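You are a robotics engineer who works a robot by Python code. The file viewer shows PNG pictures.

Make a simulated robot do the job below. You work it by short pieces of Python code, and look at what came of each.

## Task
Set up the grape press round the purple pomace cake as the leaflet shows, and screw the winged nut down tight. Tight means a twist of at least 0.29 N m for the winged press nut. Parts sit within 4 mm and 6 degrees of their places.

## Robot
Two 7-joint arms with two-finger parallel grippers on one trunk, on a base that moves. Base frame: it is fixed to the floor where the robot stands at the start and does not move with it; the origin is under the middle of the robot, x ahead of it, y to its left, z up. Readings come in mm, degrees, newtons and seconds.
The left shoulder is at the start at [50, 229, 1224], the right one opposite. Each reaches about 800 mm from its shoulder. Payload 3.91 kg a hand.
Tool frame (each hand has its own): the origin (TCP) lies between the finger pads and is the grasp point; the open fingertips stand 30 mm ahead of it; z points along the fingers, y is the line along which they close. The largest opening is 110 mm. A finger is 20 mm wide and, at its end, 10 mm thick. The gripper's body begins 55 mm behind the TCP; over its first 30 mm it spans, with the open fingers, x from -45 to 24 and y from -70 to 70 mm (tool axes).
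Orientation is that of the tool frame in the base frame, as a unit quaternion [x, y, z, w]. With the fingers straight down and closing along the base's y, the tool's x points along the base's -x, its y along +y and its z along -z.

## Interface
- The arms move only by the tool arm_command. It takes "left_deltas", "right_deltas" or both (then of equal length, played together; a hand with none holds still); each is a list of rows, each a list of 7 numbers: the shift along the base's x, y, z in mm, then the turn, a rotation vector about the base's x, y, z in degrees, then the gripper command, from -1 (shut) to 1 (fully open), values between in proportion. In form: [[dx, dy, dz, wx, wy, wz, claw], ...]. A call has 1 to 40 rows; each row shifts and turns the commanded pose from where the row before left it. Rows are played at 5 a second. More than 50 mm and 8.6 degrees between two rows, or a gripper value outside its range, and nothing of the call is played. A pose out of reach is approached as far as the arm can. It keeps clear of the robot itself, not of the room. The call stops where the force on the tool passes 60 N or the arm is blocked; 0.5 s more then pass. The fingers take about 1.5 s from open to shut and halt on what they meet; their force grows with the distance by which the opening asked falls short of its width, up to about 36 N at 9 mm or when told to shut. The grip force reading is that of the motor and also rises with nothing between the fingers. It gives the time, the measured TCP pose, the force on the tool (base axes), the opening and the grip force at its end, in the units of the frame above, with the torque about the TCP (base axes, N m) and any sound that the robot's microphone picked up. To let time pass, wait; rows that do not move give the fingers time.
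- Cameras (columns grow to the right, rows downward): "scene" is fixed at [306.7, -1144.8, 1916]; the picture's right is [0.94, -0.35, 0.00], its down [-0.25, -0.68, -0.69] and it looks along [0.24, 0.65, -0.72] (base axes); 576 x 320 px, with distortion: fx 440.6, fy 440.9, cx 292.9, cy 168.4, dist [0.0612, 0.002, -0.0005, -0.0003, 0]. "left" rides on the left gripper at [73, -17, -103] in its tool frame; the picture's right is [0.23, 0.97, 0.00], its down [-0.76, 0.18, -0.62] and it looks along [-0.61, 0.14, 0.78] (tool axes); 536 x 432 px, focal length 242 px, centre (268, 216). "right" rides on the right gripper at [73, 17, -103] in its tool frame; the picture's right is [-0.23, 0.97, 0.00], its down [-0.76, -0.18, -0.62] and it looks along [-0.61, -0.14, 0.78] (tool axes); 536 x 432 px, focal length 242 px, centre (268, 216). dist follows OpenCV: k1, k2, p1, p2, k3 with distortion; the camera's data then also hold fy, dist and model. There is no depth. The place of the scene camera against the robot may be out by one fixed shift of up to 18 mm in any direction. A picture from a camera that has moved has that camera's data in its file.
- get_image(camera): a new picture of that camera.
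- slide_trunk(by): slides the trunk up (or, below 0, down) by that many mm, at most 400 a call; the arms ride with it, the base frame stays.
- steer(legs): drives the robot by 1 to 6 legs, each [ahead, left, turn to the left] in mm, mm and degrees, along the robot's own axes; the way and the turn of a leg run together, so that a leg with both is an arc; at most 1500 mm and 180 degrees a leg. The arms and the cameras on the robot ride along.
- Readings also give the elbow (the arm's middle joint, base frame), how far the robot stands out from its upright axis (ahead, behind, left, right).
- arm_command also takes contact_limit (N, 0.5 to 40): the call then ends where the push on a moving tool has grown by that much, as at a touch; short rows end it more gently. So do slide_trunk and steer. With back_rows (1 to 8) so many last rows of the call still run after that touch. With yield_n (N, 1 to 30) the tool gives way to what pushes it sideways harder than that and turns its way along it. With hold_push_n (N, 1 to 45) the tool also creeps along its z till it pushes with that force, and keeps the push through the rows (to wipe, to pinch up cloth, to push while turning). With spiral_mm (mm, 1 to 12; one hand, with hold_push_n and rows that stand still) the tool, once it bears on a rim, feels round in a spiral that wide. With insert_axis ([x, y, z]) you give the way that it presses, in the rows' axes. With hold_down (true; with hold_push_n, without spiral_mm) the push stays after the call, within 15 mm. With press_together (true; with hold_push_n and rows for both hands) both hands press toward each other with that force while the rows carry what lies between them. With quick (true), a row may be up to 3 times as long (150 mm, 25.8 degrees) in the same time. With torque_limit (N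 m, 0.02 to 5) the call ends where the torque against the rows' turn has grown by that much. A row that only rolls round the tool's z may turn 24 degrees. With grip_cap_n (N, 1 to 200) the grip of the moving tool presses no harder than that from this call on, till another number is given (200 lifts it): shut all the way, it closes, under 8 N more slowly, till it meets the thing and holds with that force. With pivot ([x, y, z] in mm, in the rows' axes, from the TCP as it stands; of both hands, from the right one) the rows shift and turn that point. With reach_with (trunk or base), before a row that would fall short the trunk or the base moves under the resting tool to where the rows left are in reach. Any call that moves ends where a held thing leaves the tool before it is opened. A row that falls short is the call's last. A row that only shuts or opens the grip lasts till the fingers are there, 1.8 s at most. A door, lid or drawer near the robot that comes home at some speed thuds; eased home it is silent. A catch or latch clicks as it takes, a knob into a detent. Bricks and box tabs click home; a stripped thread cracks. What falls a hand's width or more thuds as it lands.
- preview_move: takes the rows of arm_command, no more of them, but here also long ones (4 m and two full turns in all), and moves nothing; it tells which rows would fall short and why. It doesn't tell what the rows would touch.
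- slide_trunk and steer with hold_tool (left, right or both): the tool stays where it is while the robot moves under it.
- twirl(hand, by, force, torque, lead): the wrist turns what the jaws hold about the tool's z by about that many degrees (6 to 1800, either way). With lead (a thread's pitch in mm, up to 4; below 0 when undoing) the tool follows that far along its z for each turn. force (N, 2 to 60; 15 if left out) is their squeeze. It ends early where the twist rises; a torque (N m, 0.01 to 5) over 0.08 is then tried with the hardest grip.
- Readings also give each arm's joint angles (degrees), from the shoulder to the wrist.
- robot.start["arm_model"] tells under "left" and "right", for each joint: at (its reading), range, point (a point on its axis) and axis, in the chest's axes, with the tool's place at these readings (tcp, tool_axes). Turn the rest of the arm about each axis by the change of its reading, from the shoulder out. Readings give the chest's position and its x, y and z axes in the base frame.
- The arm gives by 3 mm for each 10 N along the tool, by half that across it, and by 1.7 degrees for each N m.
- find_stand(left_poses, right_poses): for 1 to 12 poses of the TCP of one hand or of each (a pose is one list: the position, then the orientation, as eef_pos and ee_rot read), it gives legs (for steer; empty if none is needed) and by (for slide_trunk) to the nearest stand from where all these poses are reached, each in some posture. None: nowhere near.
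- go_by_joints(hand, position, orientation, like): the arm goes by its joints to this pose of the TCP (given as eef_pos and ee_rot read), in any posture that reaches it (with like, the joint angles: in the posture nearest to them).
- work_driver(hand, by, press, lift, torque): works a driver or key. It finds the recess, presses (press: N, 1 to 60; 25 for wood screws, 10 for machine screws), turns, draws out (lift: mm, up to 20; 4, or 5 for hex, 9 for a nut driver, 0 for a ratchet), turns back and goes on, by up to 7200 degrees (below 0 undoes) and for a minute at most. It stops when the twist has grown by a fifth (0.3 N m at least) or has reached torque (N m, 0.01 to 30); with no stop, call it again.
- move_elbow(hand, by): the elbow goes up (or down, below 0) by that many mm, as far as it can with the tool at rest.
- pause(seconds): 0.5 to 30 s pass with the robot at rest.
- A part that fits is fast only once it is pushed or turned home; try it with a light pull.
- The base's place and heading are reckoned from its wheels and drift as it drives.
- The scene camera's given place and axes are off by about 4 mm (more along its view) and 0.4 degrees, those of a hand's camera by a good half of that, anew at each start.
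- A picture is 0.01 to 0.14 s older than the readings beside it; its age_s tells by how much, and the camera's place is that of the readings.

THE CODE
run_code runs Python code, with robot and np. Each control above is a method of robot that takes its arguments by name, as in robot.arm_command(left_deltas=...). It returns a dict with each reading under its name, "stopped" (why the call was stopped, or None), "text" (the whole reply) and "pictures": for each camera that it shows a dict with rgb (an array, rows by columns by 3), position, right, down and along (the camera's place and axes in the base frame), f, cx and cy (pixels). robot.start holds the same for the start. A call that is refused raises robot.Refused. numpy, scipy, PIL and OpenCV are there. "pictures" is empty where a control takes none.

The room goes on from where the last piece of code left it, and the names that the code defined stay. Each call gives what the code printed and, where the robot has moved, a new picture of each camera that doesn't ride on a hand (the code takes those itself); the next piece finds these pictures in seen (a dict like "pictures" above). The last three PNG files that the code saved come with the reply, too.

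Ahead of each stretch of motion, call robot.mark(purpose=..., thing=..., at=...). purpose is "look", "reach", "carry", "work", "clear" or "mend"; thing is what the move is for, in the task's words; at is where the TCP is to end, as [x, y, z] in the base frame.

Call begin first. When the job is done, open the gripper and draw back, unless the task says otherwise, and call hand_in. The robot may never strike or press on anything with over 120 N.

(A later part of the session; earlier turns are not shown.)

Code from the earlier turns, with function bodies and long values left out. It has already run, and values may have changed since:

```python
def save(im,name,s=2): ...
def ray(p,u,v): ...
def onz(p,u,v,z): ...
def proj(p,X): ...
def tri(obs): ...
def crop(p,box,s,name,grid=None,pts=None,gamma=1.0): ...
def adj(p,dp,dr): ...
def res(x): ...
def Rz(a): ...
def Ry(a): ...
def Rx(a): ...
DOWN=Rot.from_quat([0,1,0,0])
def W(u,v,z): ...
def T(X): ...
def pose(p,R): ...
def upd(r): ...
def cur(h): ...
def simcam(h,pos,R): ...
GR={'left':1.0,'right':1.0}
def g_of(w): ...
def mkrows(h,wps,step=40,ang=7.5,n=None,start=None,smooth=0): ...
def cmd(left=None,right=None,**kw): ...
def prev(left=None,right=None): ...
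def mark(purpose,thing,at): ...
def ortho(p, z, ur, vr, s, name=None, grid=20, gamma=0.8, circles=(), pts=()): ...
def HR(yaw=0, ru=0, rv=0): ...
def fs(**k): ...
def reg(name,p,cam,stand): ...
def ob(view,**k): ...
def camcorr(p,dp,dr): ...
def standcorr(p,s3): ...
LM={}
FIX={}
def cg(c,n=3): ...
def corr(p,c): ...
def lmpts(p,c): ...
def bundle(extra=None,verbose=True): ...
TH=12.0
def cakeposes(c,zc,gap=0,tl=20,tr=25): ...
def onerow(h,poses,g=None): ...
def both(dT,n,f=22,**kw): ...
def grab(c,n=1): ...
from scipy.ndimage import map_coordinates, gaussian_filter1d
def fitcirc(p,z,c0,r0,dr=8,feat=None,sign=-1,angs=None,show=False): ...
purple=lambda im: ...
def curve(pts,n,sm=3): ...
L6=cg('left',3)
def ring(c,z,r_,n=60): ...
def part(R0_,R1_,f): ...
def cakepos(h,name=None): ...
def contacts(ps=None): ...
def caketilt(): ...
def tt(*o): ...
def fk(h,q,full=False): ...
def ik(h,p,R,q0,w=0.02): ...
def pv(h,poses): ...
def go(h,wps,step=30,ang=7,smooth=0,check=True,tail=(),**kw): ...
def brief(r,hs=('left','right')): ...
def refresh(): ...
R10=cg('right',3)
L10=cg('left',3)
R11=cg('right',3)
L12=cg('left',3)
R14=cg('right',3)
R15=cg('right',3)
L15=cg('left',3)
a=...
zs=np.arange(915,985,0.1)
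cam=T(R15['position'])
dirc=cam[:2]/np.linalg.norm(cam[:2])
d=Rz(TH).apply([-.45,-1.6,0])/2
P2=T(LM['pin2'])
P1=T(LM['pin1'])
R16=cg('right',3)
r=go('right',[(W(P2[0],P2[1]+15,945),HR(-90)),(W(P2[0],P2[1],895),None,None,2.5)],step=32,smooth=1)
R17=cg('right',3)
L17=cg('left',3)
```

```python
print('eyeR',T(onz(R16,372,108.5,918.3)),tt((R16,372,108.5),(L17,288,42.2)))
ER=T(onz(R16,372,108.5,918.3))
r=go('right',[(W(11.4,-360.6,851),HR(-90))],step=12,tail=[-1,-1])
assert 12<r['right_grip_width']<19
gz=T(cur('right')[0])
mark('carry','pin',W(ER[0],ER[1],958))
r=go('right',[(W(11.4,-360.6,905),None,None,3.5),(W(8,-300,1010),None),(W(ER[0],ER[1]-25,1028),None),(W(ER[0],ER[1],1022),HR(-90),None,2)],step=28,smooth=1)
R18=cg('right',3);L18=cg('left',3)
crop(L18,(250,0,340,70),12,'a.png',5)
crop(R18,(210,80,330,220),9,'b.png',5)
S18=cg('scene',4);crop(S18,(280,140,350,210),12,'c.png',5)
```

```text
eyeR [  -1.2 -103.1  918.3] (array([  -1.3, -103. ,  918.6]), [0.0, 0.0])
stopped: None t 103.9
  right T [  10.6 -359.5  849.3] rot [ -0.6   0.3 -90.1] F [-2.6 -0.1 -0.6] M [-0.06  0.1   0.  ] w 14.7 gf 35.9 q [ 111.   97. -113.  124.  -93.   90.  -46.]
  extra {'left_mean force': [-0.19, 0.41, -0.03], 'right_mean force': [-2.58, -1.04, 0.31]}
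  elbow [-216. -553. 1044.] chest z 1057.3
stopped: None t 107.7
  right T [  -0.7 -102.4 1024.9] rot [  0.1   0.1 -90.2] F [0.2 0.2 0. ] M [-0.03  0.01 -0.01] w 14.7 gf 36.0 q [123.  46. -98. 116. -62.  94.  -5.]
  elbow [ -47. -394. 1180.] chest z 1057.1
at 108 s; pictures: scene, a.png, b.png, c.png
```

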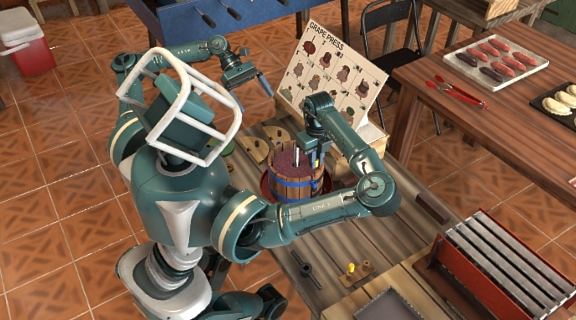

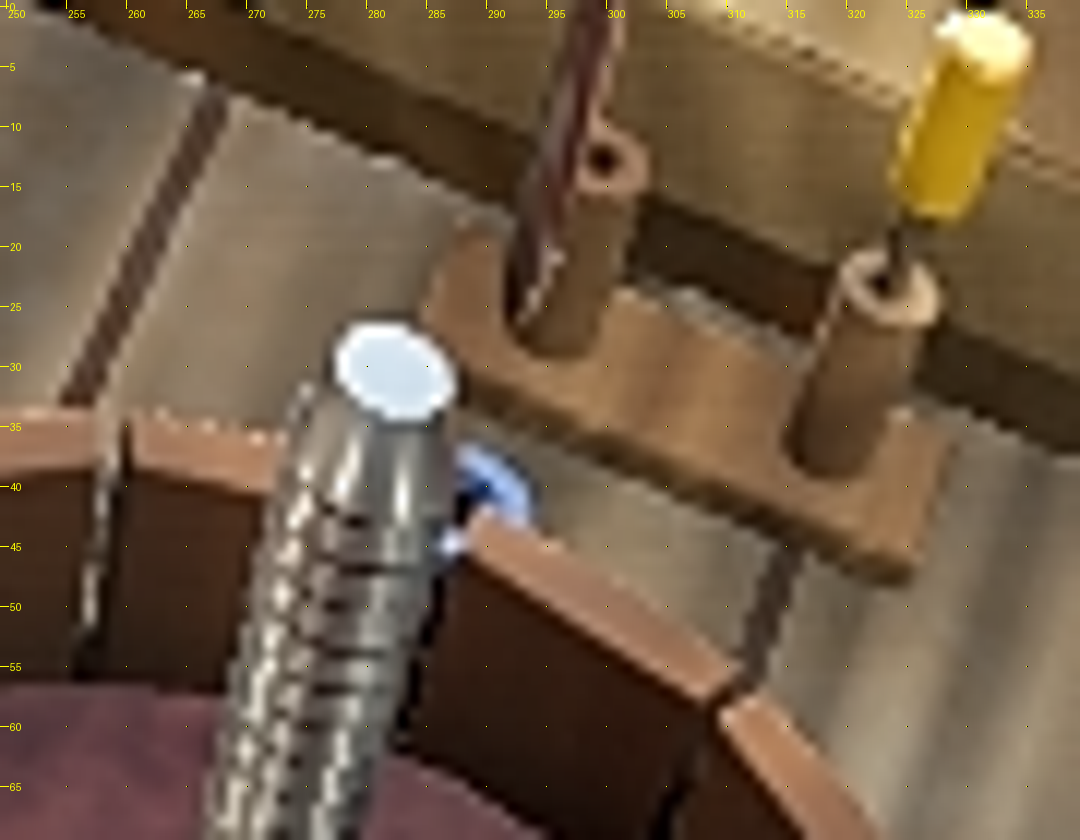

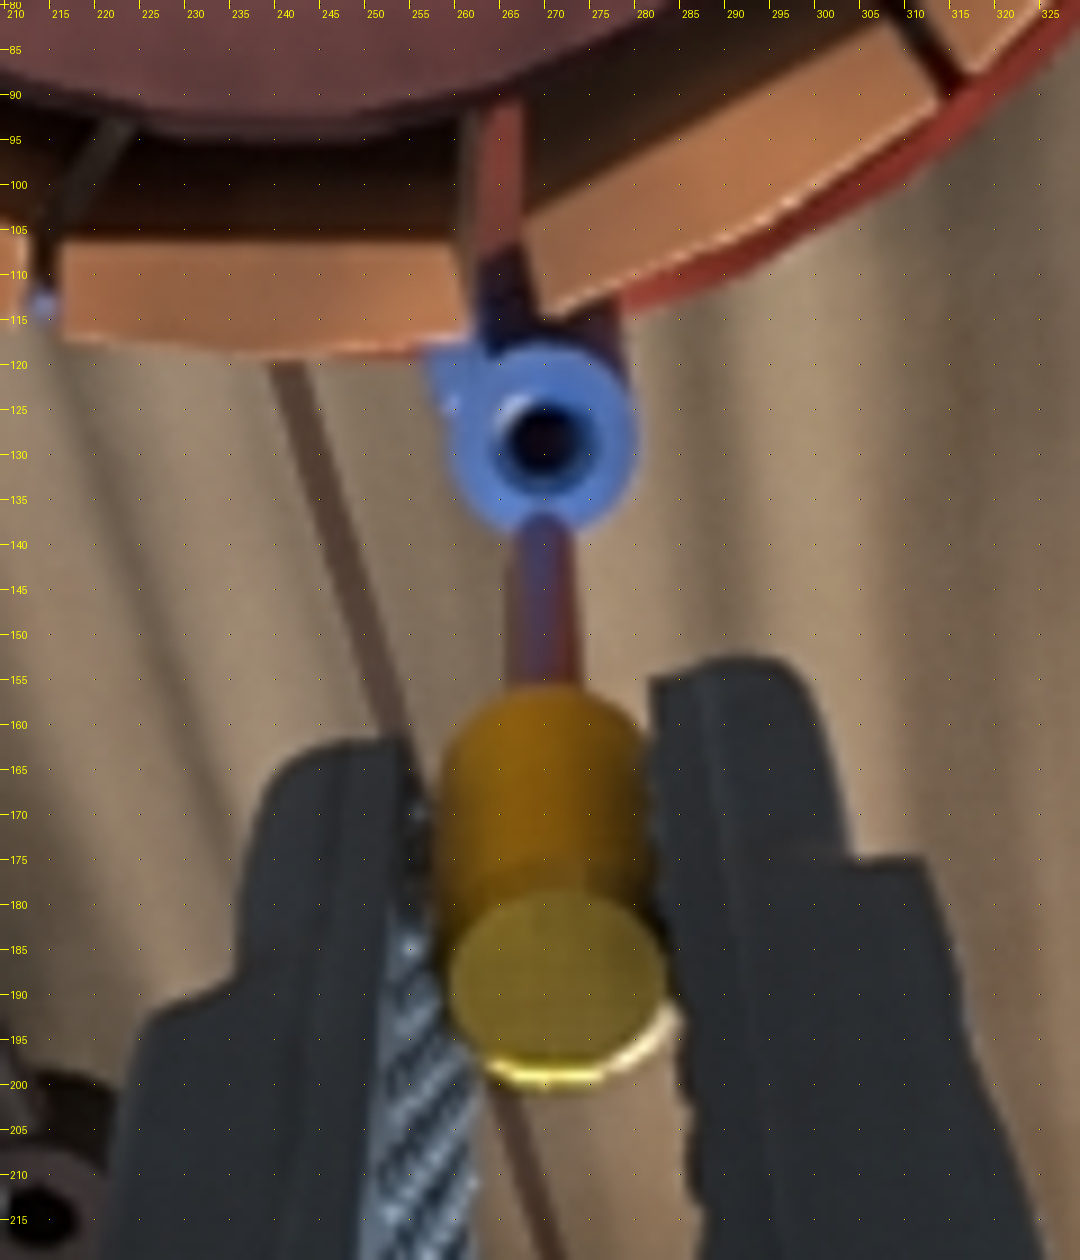

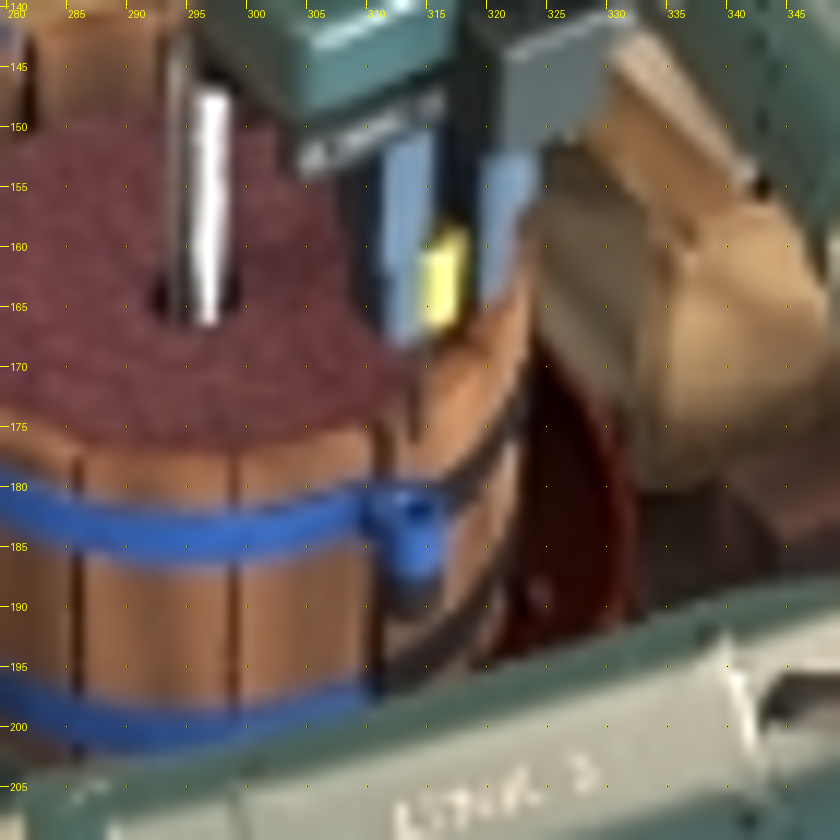

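```python
print('eye',tt((R18,269.8,129.2),(L18,288.4,41.7)),T(onz(R18,269.8,129.2,918.4)))
print('shaft end',tt((R18,269.9,139.9),(L18,293.4,24)),'tip',tt((R18,269.9,138.5),(L18,292.8,26.5)))
z=T(cur('right')[0])[2]-gz[2]+841
print('head',T(onz(R18,271.5,188.3,z)),'tcp',T(cur('right')[0]))
```

```text
eye (array([  -1.4, -102.8,  920.3]), [0.0, 0.0]) [  -1.5 -103.4  918.4]
shaft end (array([  -1.4, -102.1,  946.2]), [0.0, 0.0]) tip (array([  -1.5, -102.3,  942.7]), [0.1, 0.1])
head [  -1.1 -101.4 1016.6] tcp [  -0.7 -102.4 1024.9]
at 108 s; pictures: none, as the robot has not moved
```

```python
def rel(h,dT,n,w=(0,0,0),gg=None):
    d=Rz(TH).apply(dT)/n; w=Rz(TH).apply(w)/n
    return [list(map(float,np.r_[d,w,GR[h] if gg is None else gg]))]*n
mark('work','pin',W(ER[0],ER[1],955))
r=cmd(right=rel('right',[0,-.7,-15],3)+rel('right',[0,0,-58],13),contact_limit=6)
R19=cg('right',3);L19=cg('left',3)
crop(R19,(190,80,350,240),7,'b.png',10)
S19=cg('scene',4);crop(S19,(280,140,350,210),12,'c.png',5)
```

```text
stopped: stopped in row 16 (right hand): the force on the tool changed by as much as was asked; the commanded pose now lies on the row's line, as far along as the tool got t 111.8
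  right T [  -0.1 -105.4  953.6] rot [  0.2  -0.3 -90.1] F [ 0.1 -0.7  1. ] M [-0.02 -0.01  0.  ] w 14.7 gf 35.8 q [ 117.   48. -103.  122.  -72.   87.   -3.]
  extra {'stopped in row 16 (right hand)': "the force on the tool changed by as much as was asked; the commanded pose now lies on the row's line, as far along as the tool got"}
at 112 s; pictures: scene, b.png, c.png
```

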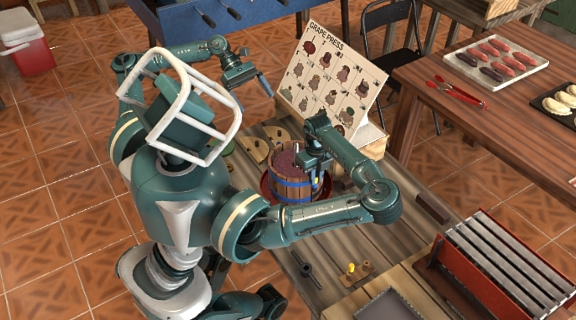

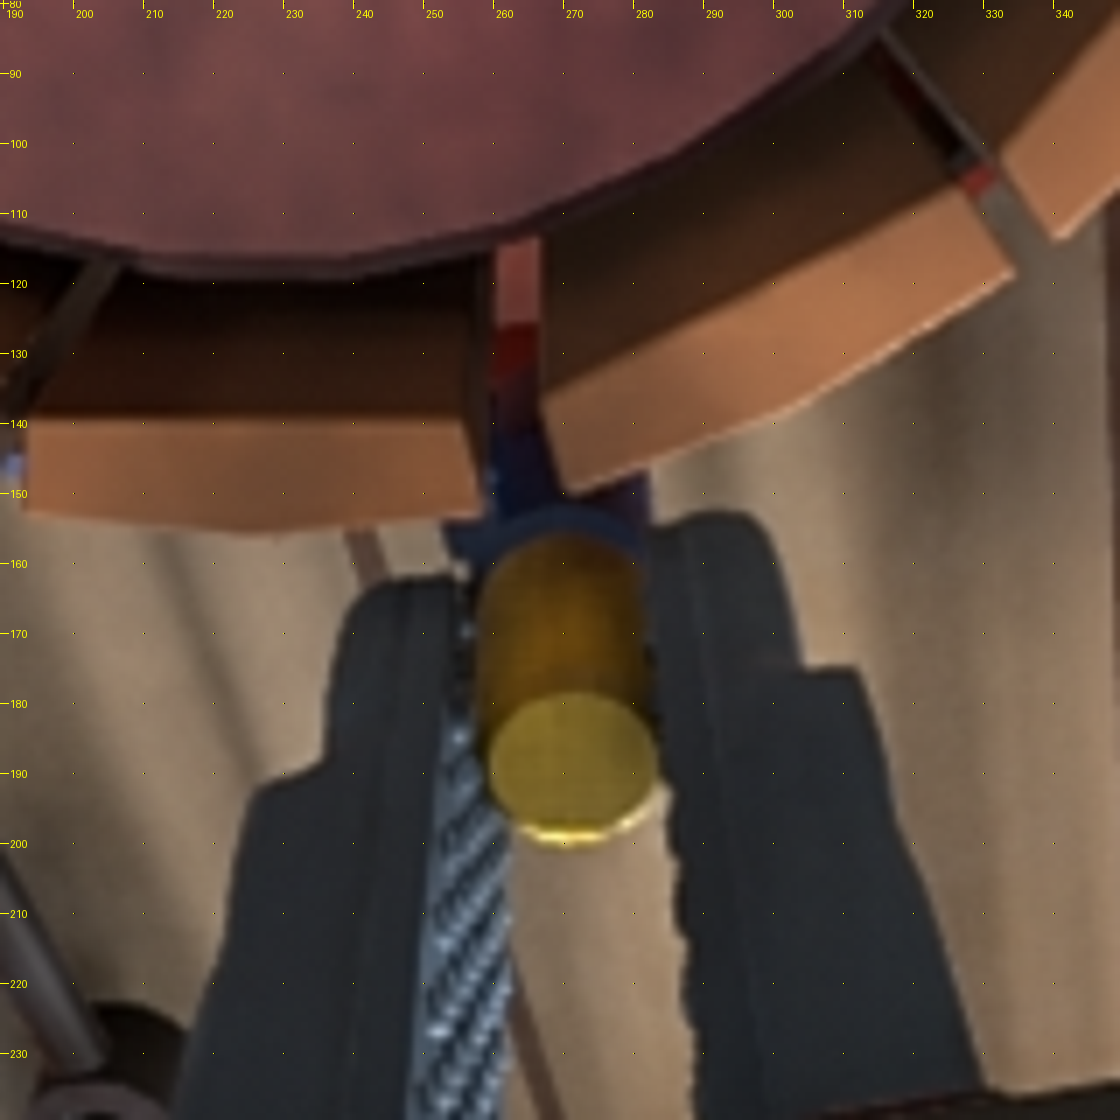

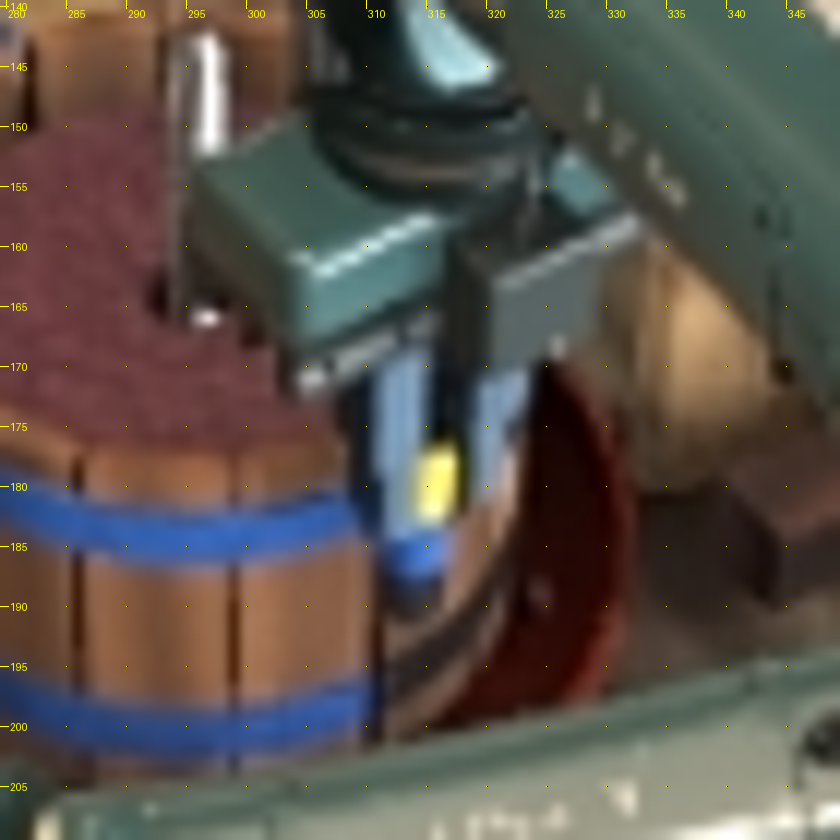

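```python
mark('clear','pin',W(0,-105,995))
r=cmd(right=[[0,0,0,0,0,0,g_of(36)]])
L20=cg('left',3)
mark('reach','pin',W(P1[0],P1[1],851))
OB2=(W(-25,325,1075),Rz(TH)*Rx(-42)*Rz(90)*DOWN)
sc=corr(simcam('left',*OB2),'left'); print(proj(sc,np.array([W(0,103,990),W(0,103,900),W(3,260,790),W(105,263,790),W(145,263,877)])).round())
N=15
rr=mkrows('right',[(W(0,-110,1000),None,None,2.5),(W(-25,-230,990),None,None,4.5),(W(P1[0],P1[1]+12,930),None,None,5),(W(P1[0],P1[1]-.7,893),HR(-90),None,3)],n=N,smooth=1)
lr=mkrows('left',[(OB2[0],OB2[1],None)],n=N)
r=prev(lr,rr); assert 'every row' in r['text']
r=cmd(lr,rr); print(T(r['right_elbow']),T(r['left_elbow']))
R21=cg('right',3);L21=cg('left',3)
ortho(R21,841,(-80,0),(-400,-320),9,'c.png',10,circles=[(P1[0],P1[1],8)])
crop(L20,(222,135,267,190),16,'a.png',5)
crop(L21,(0,0,536,290),3,'b.png',20)
```

```text
stopped: None t 112.3
  right T [  -0.2 -105.5  953.5] rot [  0.2  -0.3 -90.1] F [-0.3 -0.   0.3] M [-0.   -0.02  0.07] w 36.6 gf 0.1 q [ 117.   48. -103.  122.  -72.   87.   -3.]
  extra {'left_mean force': [0.14, -0.31, -0.18], 'right_mean force': [0.03, -0.36, 0.23]}
[[266. -29.]
 [256.  44.]
 [232. 178.]
 [169. 168.]
 [119. 145.]]
every row is in reach
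stopped: None t 115.8
  left T [ -26.1  326.4 1075.6] rot [-32.9  32.6  85.3] F [-0.2 -0.7 -0.5] M [-0.   -0.01  0.01] w 110.0 gf 0.0 q [112.  56. -93.  80. -39.  97. -73.]
  right T [ -50.6 -359.9  892. ] rot [  0.2   0.5 -90.1] F [ 0.4 -0.2  0.3] M [ 0.02 -0.   -0.03] w 36.6 gf 0.1 q [ 118.  108. -107.  136.  -88.  103.  -44.]
[-268.  -555.6 1018. ] [-315.6  475.5 1127.4]
at 116 s; pictures: scene, c.png, a.png, b.png
```

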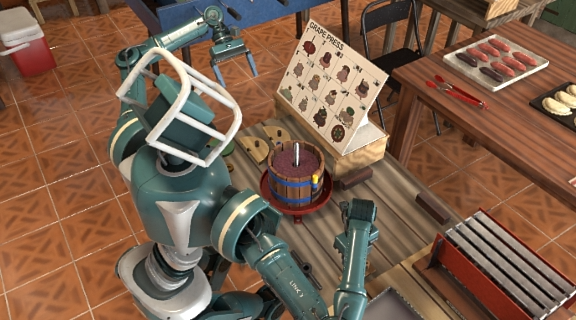

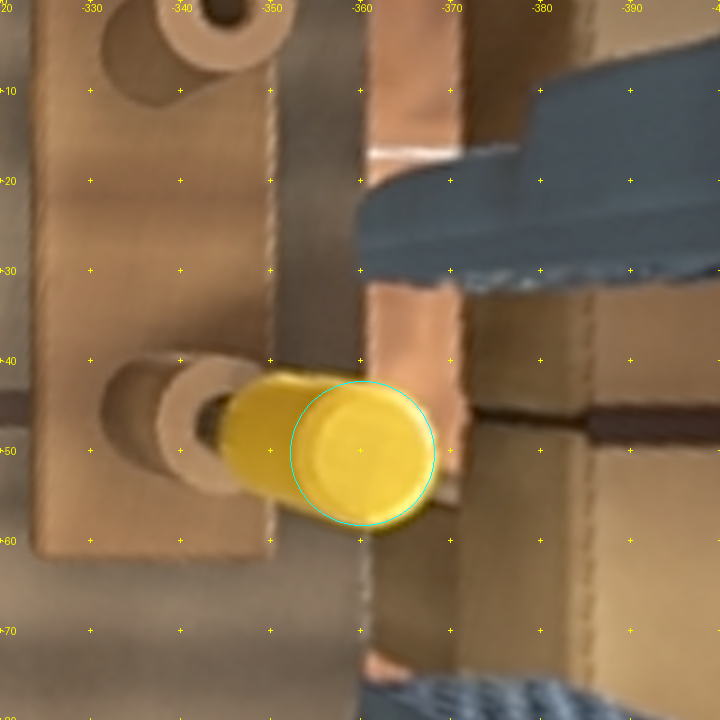

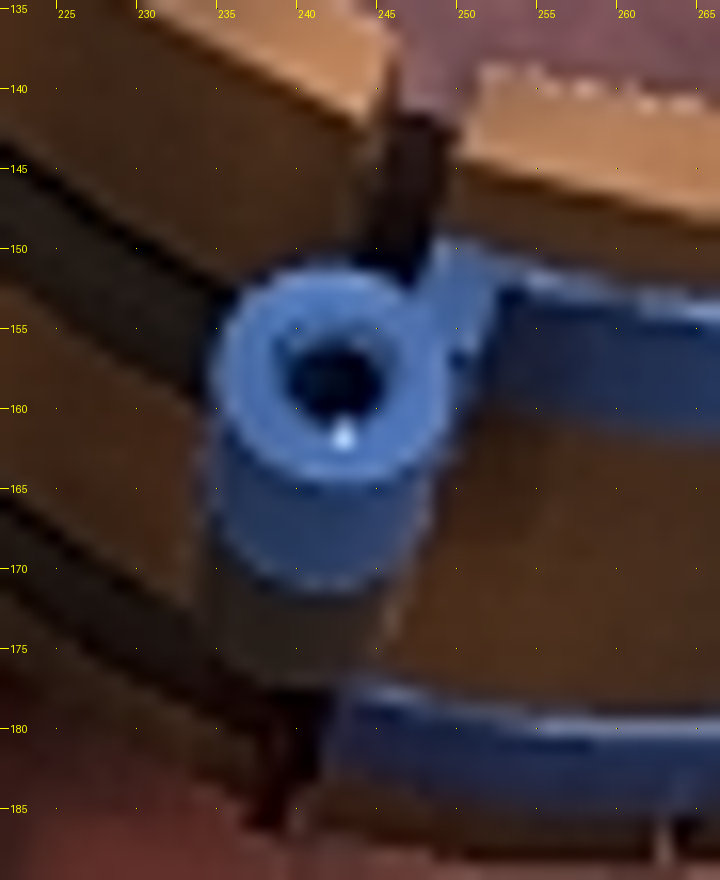

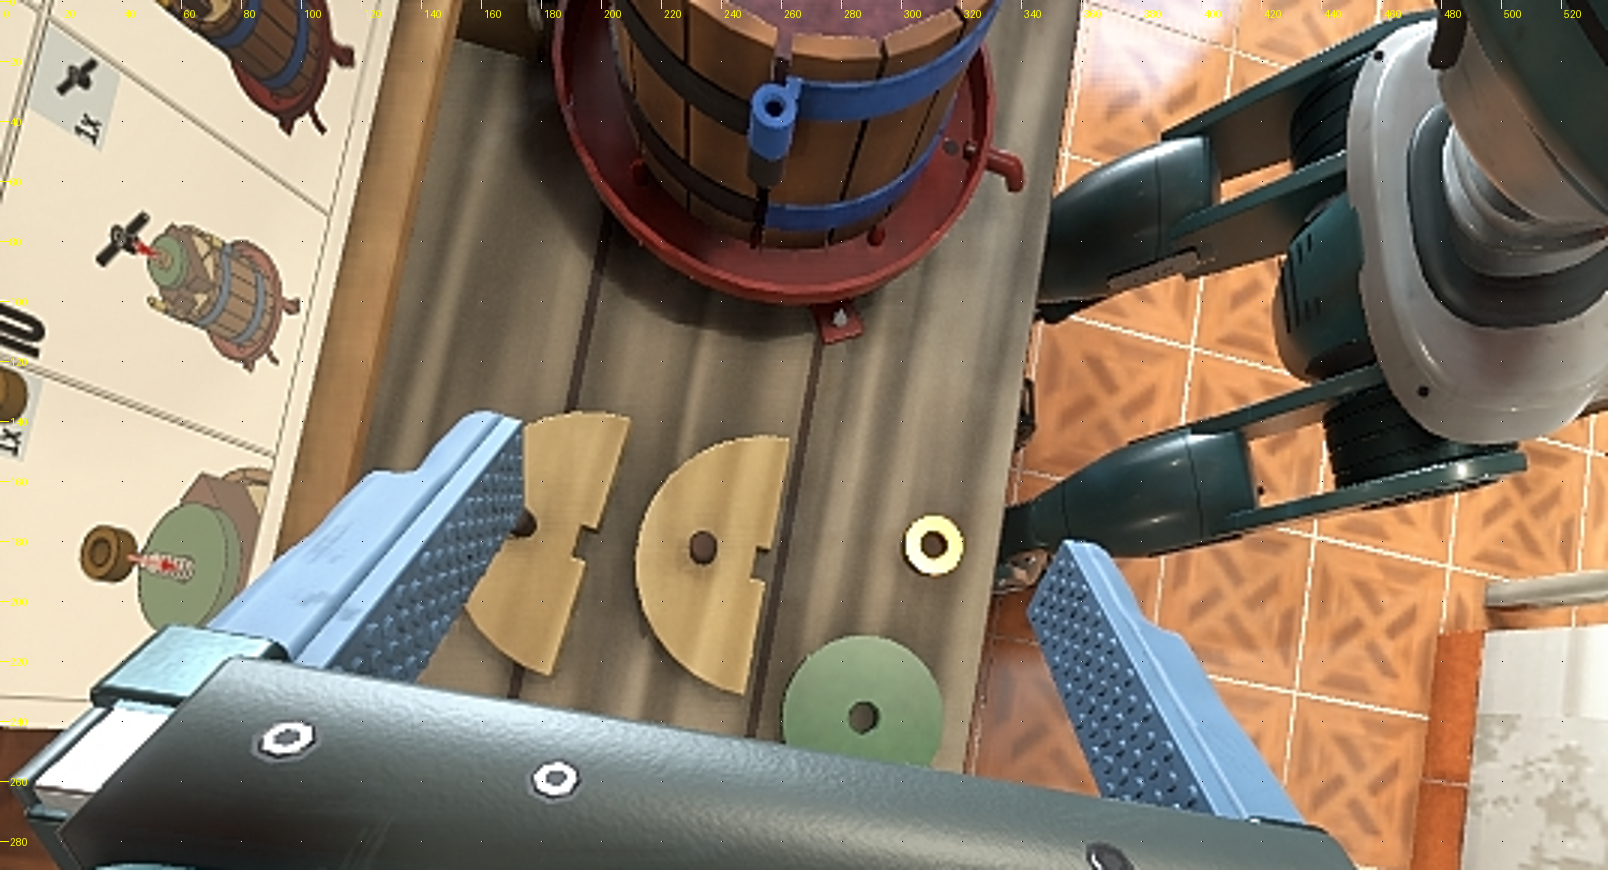

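```python
EL=T(onz(L20,242.2,157.8,919)); print(EL,T(onz(L21,257.7,34.8,919)))
r=go('right',[(W(-50.4,-360.5,851),HR(-90))],step=12,tail=[-1,-1])
assert 12<r['right_grip_width']<19
gz=T(cur('right')[0])
mark('carry','pin',W(EL[0],EL[1],955))
r=go('right',[(W(-50.4,-360.5,905),None,None,3.5),(W(-50,-260,1030),None),(W(-55,-10,1050),None),(W(EL[0]-12,EL[1]-20,1032),None),(W(EL[0],EL[1],1018),HR(-90),None,2.5)],step=28,smooth=1)
R22=cg('right',3);L22=cg('left',3)
crop(L22,(230,0,290,70),12,'a.png',5)
crop(R22,(210,80,330,220),9,'b.png',5)
```

```text
[  0.1 103.2 919. ] [ -1.2 105.3 919. ]
stopped: None t 117.8
  right T [ -49.8 -361.2  852.9] rot [ -0.   -0.3 -89.7] F [0.6 0.1 0.6] M [-0.04 -0.01  0.  ] w 14.3 gf 35.8 q [ 113.  109. -112.  137.  -96.   95.  -45.]
  extra {'left_mean force': [-0.23, 0.14, -0.38], 'right_mean force': [-0.24, 0.32, 0.0]}
  elbow [-276. -557. 1015.] chest z 1056.9
stopped: None t 123.3
  right T [   0.   104.  1015.2] rot [  0.2  -0.2 -90. ] F [ 1.1 -0.3 -0.5] M [ 0.02 -0.02  0.  ] w 14.3 gf 37.1 q [118.   8. -98.  84. -62.  89.   0.]
  elbow [ -18. -194. 1201.] chest z 1057.5
at 123 s; pictures: scene, a.png, b.png
```

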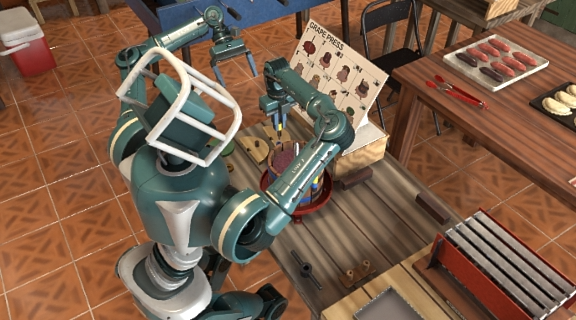

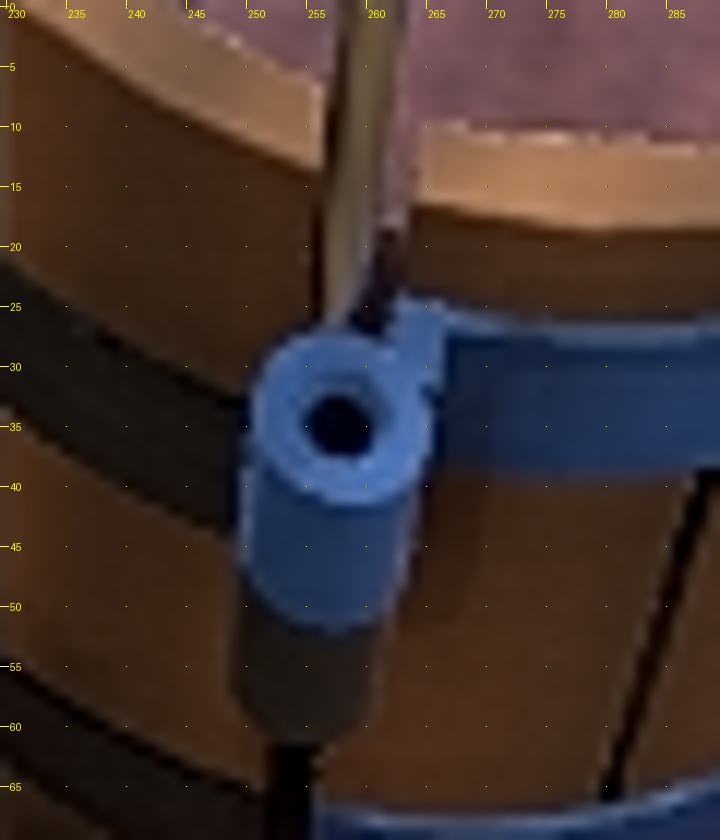

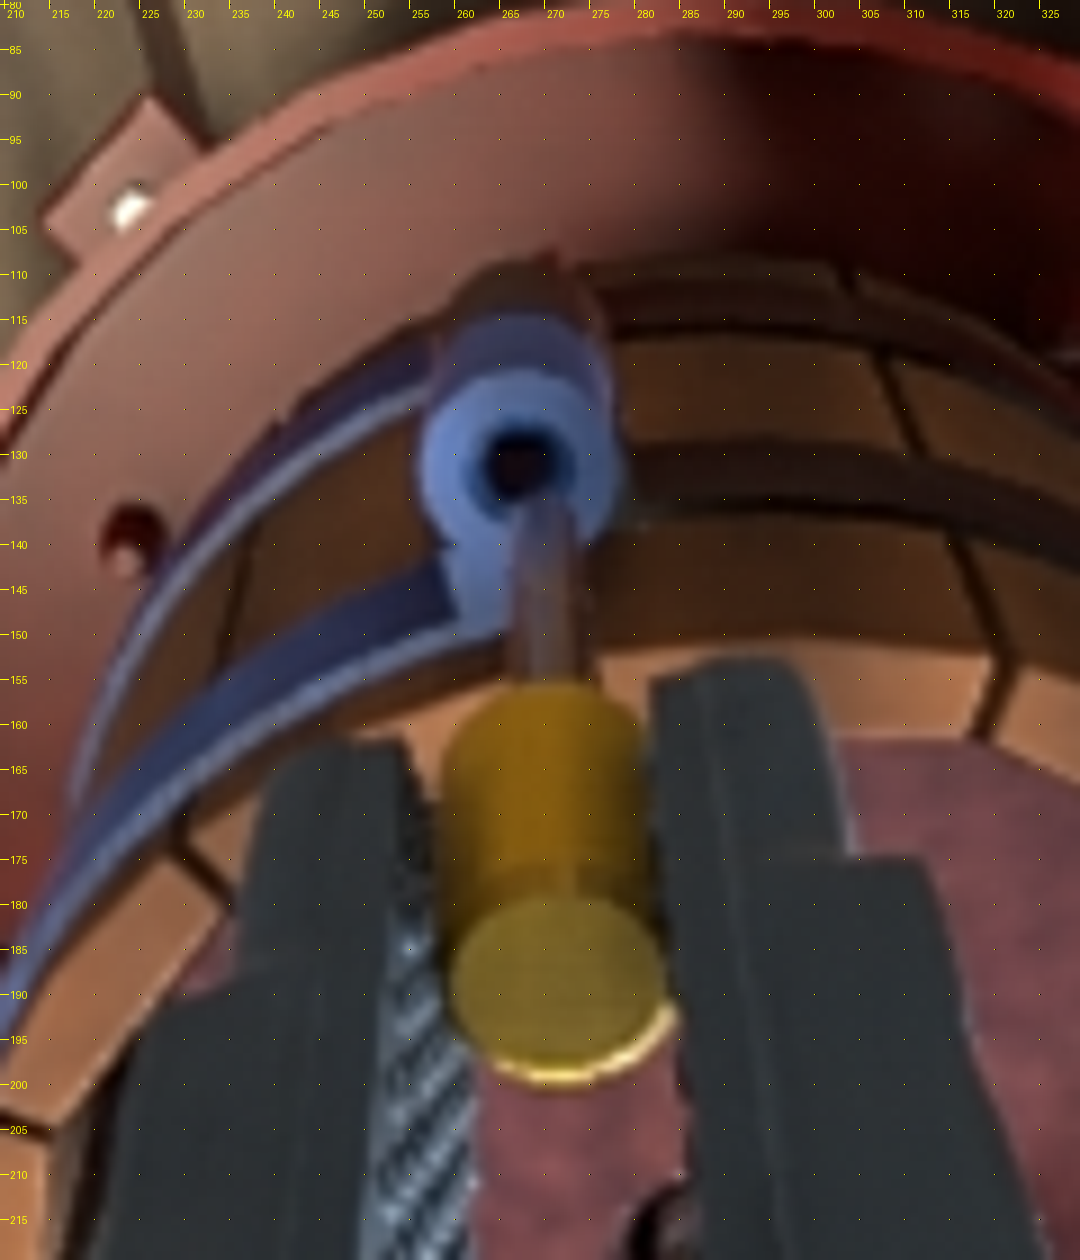

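```python
tz=T(cur('right')[0])[2]-gz[2]+849.3-82.2
eye=T(onz(R22,267.3,131.6,919.3)); tip=T(onz(R22,270,136.5,tz)); print(eye,tip,tt((R22,267.3,131.6),(L22,257.9,34.2)),tt((R22,270,136.5),(L22,257.7,25.5)))
print('head',T(onz(R22,271.7,188.3,tz+74)))
d=eye-tip; print(d); assert np.linalg.norm(d[:2])<4
mark('work','pin',W(EL[0],EL[1],957))
r=cmd(right=rel('right',[d[0],d[1],-5],3)+rel('right',[0,0.5,-57],13),contact_limit=6)
R23=cg('right',3);L23=cg('left',3)
crop(L23,(220,0,300,100),10,'a.png',5)
crop(R23,(190,80,350,240),6,'b.png',10)
```

```text
[ -0.7 103.9 919.3] [  1.2 103.1 929.4] (array([ -1. , 102.9, 916.8]), [0.1, 0.1]) (array([  0.8, 102.8, 928.8]), [0.4, 0.4])
head [   0.9  101.8 1003.4]
[ -1.9   0.8 -10.1]
stopped: None t 126.9
  right T [ -1.4 102.6 955.2] rot [  0.2  -0.2 -90. ] F [ 0.4 -0.5  0.7] M [-0.01  0.01  0.03] w 14.3 gf 36.3 q [ 114.    8. -103.   89.  -66.   82.    3.]
at 127 s; pictures: scene, a.png, b.png
```

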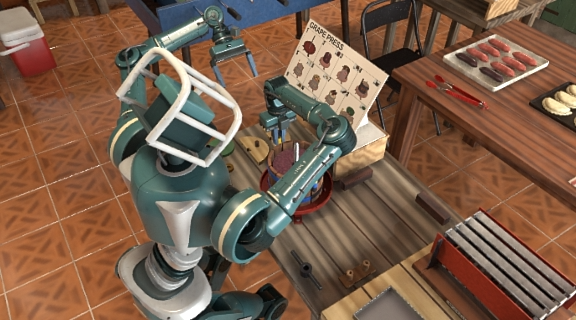

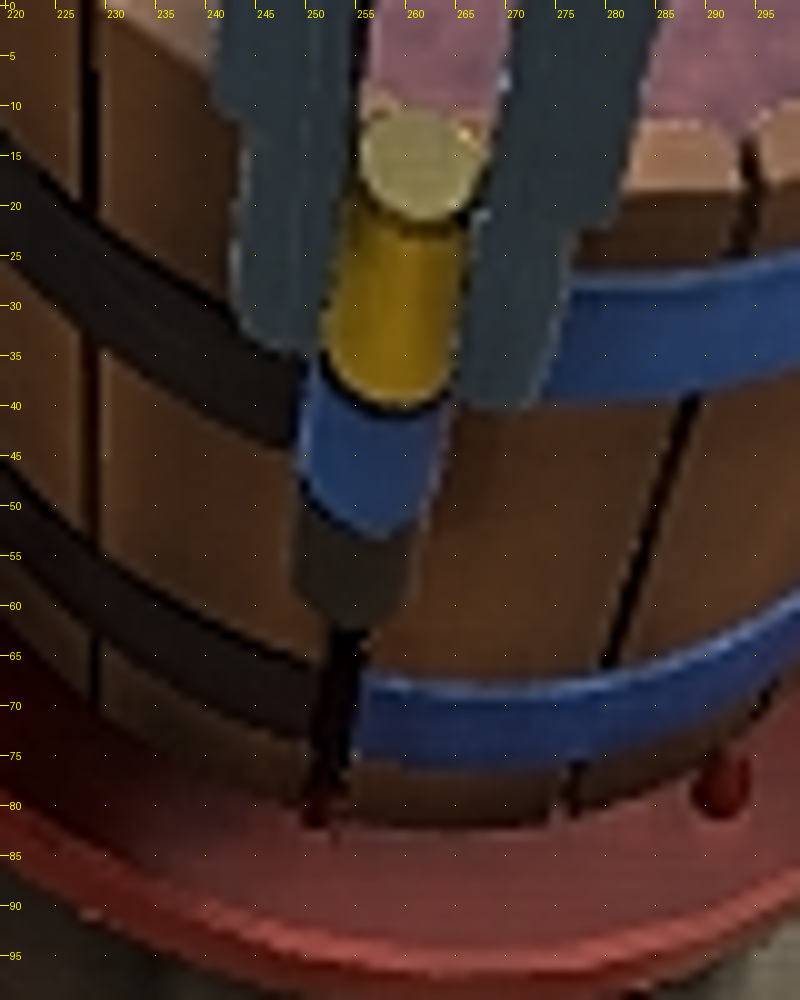

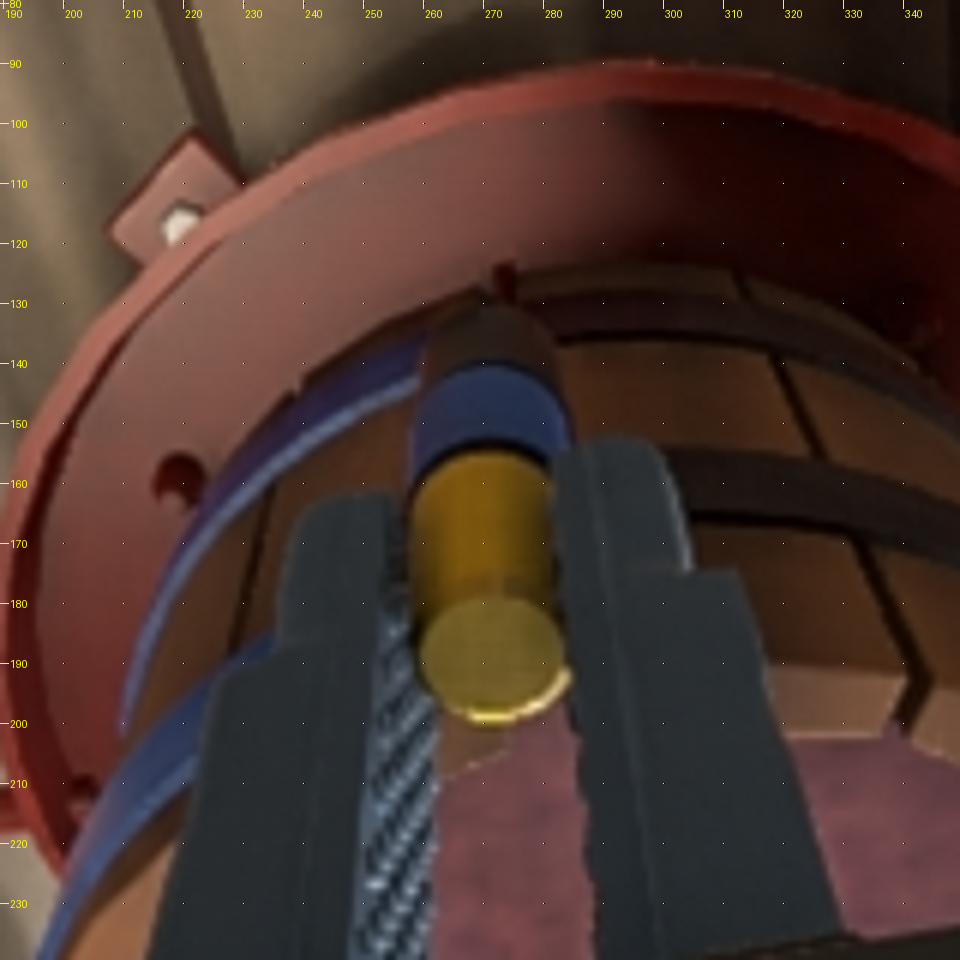

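```python
print('stand corner',tt((R10,327.5,124),(R11,359.5,172.7),(R14,493.5,85),(L6,168.5,61)))
print('leaflet corner',tt((R10,342.5,119),(R14,520,79),(L6,151.5,57)))
crop(L21,(140,125,330,260),8,'a.png',10)
crop(FIX['L2'],(220,145,350,230),11,'b.png',10)
crop(R11,(310,80,420,200),9,'c.png',10,gamma=.7)
```

```text
stand corner (array([146.1, -36.2, 873.3]), [0.6, 1.3, 0.3, 1.1])
leaflet corner (array([161.6, -30.7, 884.4]), [0.8, 1.4, 1.0])
at 127 s; pictures: a.png, b.png, c.png
```

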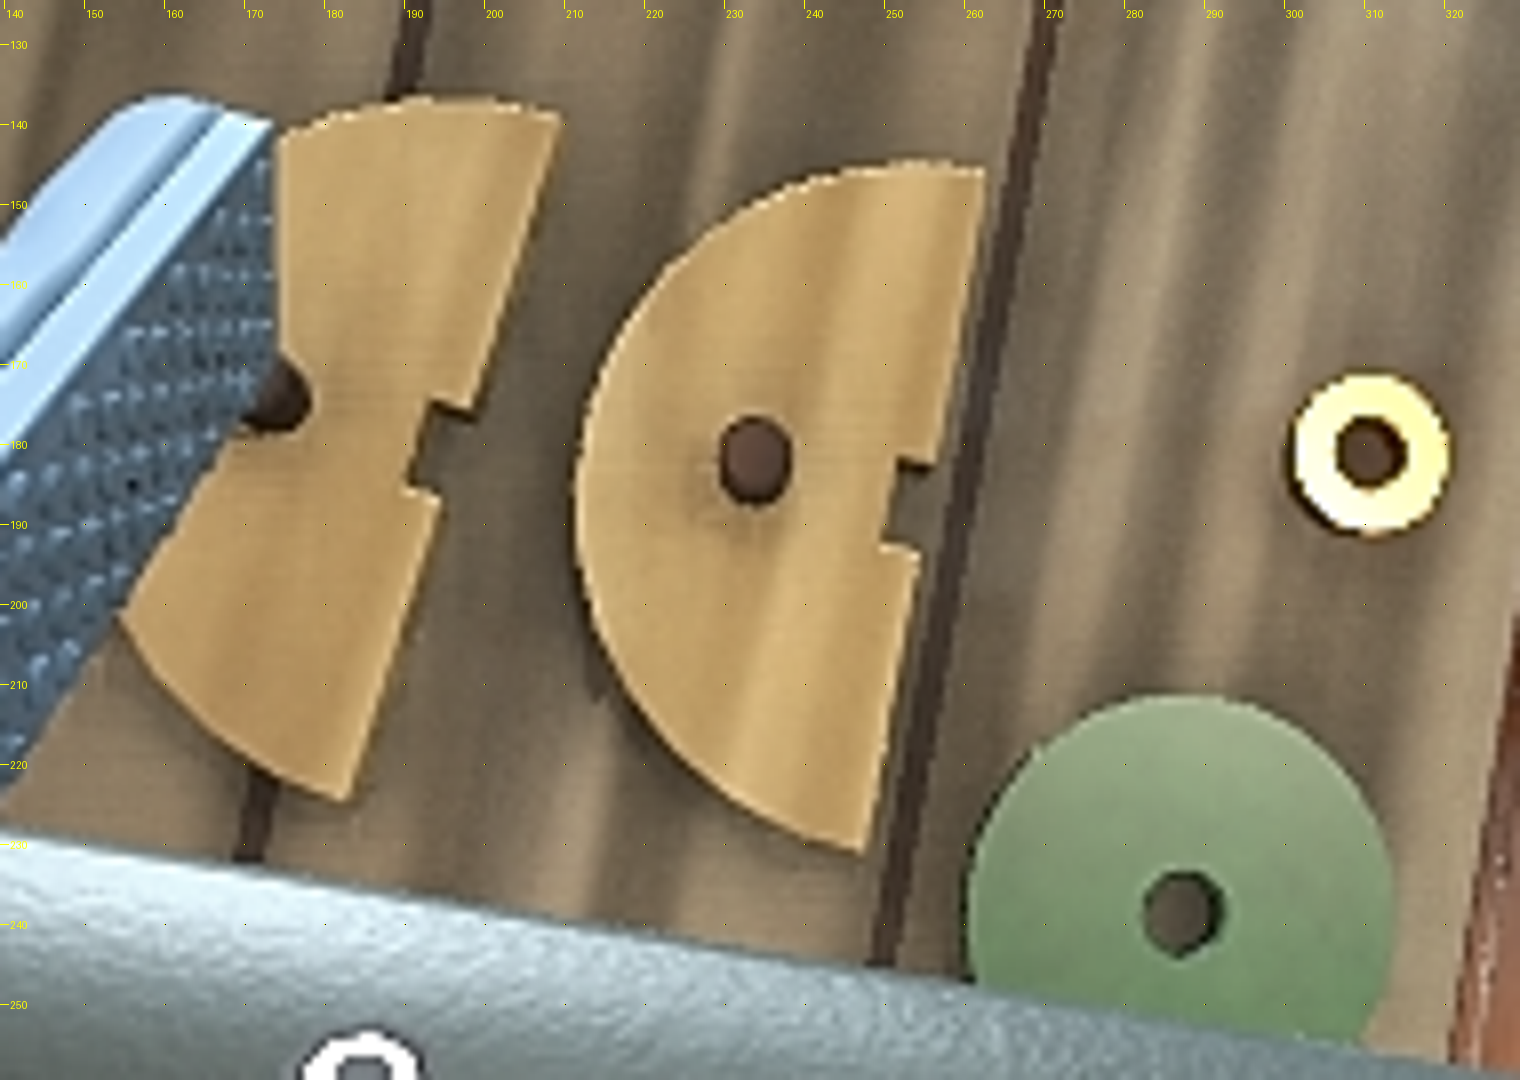

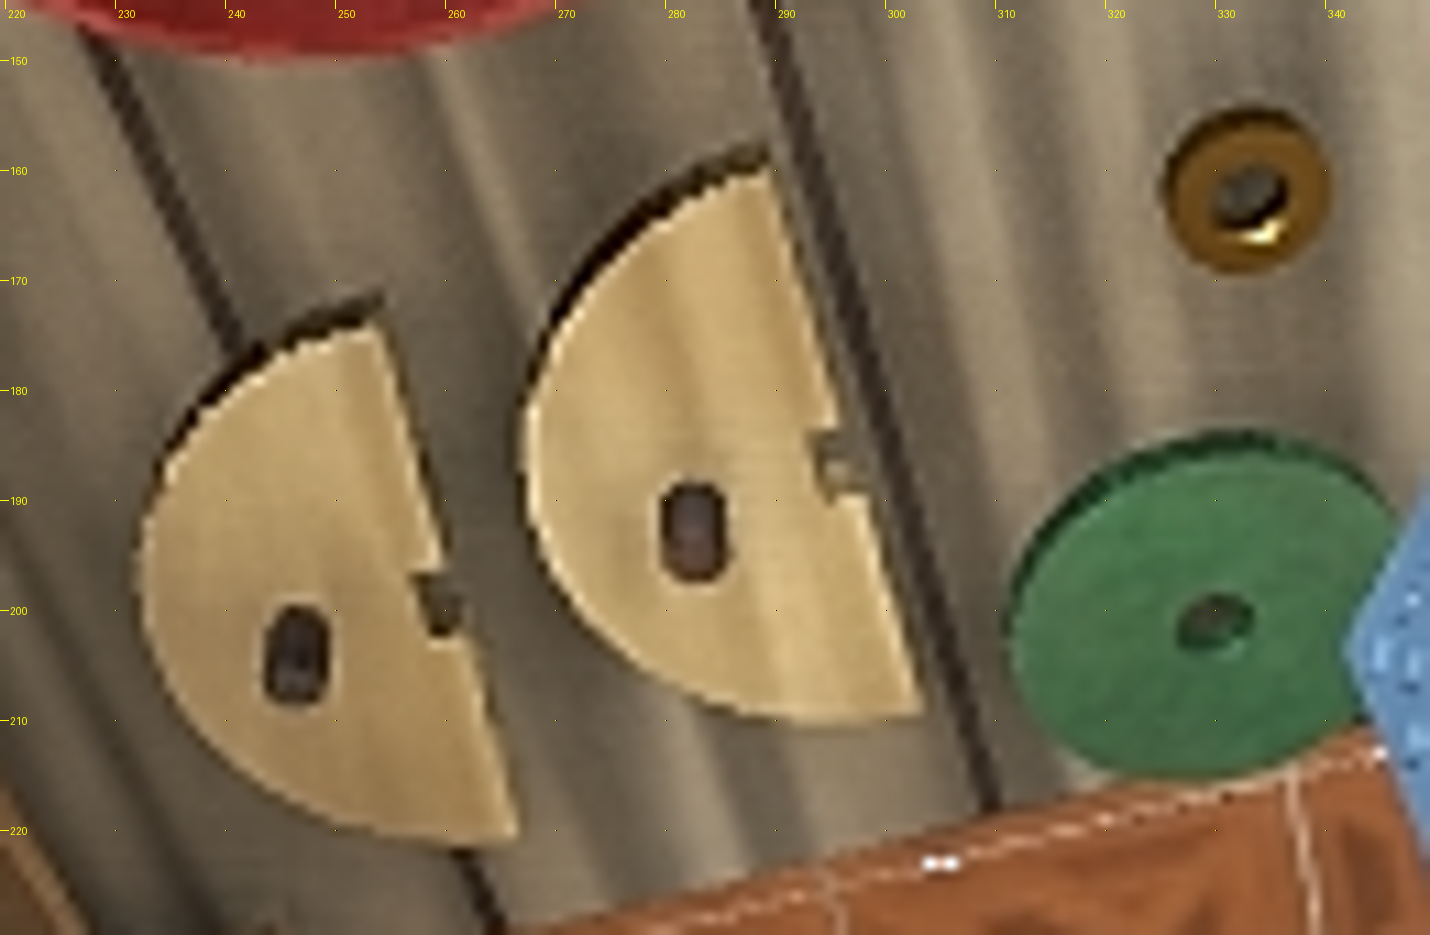

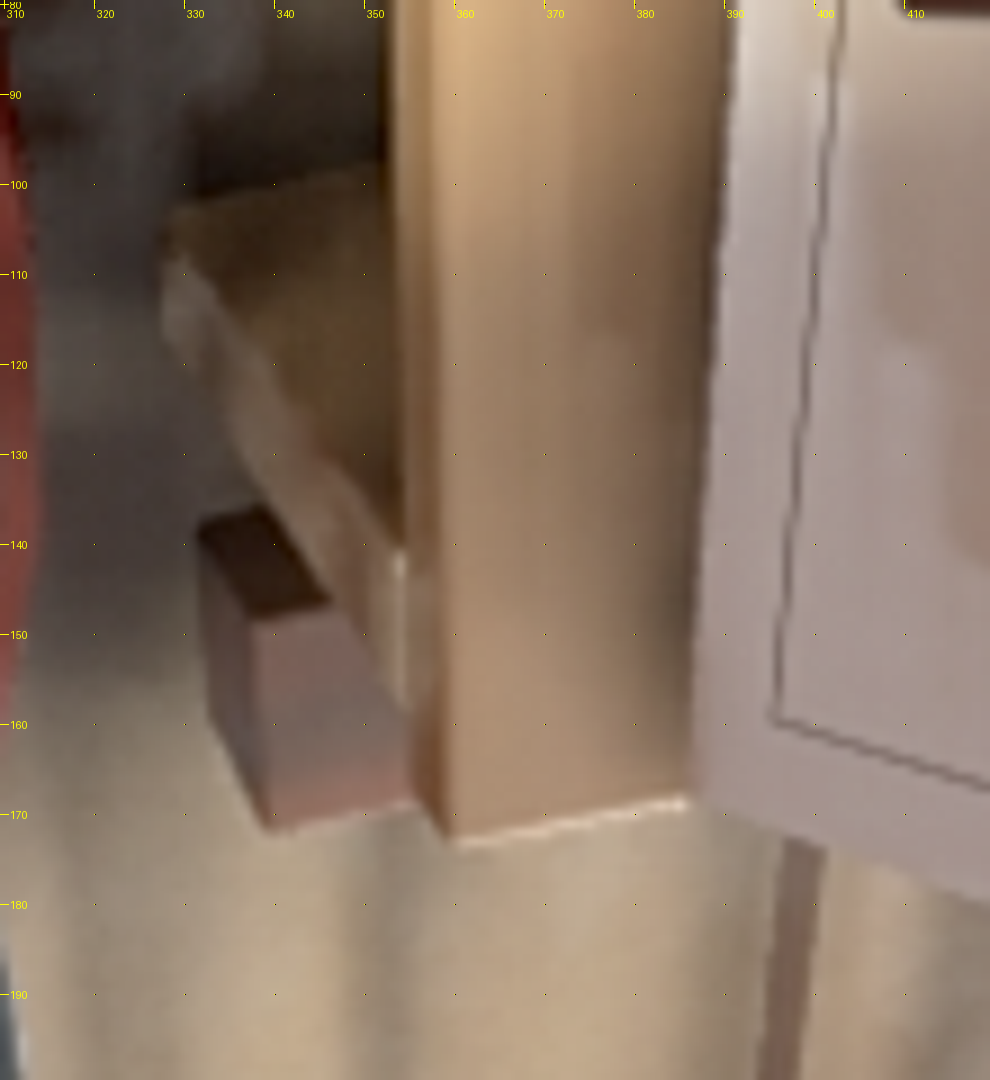

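```python
reg('L21',L21['raw'],'left',1)
ob('L21',A1=(262.8,145.7),A2=(247.4,231.2),B1=(209.6,138.7),B2=(183,224.8),kA=(234,181.3),washer=(310.8,181.1),green=(287.2,238.5),drain=(316.5,48.5),cFL=(291.8,78))
ob('L2',A1=(289.7,159.7),A2=(303.3,209.4),B1=(254,173.7),B2=(266.7,221),kA=(282.7,195),kB=(246.3,206.3))
ob('L0',A1=(260.2,151.7),A2=(327.6,152.6),B1=(263.3,185.6),B2=(323,192.6),kA=(293.2,171.3),kB=(291.7,205.8))
ob('S0',kA=(256.5,141.8),kB=(279,131.3))
bundle(verbose=False)
C=np.r_[LM['tip'][:2],0]
for k in['tip','A1','A2','kA','B1','B2','kB','washer','green','nut','drain']: print(k,T(LM[k]))
for n_ in 'AB':
    d=T(LM[n_+'2'])-T(LM[n_+'1']); m=(T(LM[n_+'2'])+T(LM[n_+'1']))/2
    a=np.degrees(np.arctan2(d[1],d[0]))-90; print(n_,a,np.linalg.norm(d),Rz(-a).apply(T(LM['k'+n_])-m))
print('stand front edge',[T(onz(FIX['L21'],*uv,874)).tolist() for uv in[(150,0),(116,152)]],[T(onz(FIX['L21'],*uv,862)).tolist() for uv in[(153,0),(120.5,152)]])
```

```text
cost 56.5 {'scene': [-1.81, 6.61, -7.53, -0.1, -0.25, 0.22], 'left': [1.74, 0.88, 0.25, -0.13, 0.03, 0.05], 'right': [-1.98, 2.6, 4.33, -0.05, 0.04, 0.23]} stands [ 4.12 -0.58 -0.55]
tip [   0.     0.  1002.2]
A1 [-40.3 186.9 778.3]
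A2 [-39.  342.1 778.3]
kA [ -1.3 264.1 799. ]
B1 [ 52.7 194.6 777.2]
B2 [ 69.6 348.9 779.1]
kB [100.1 268.4 797.8]
washer [-139.9  231.2  771.1]
green [-113.4  343.8  771.4]
nut [-142.5 -271.1  787.2]
drain [-103.4   -0.2  800. ]
A -0.47991476443903025 155.20544449213116 [38.35200511 -0.07876657 20.7       ]
B -6.250514304249407 155.234371194011 [39.08319023  0.91062687 19.65      ]
stand front edge [[146.9, 60.9, 874.0], [148.2, 270.2, 874.0]] [[149.0, 49.4, 862.0], [148.7, 266.5, 862.0]]
at 127 s; pictures: none, as the robot has not moved
```

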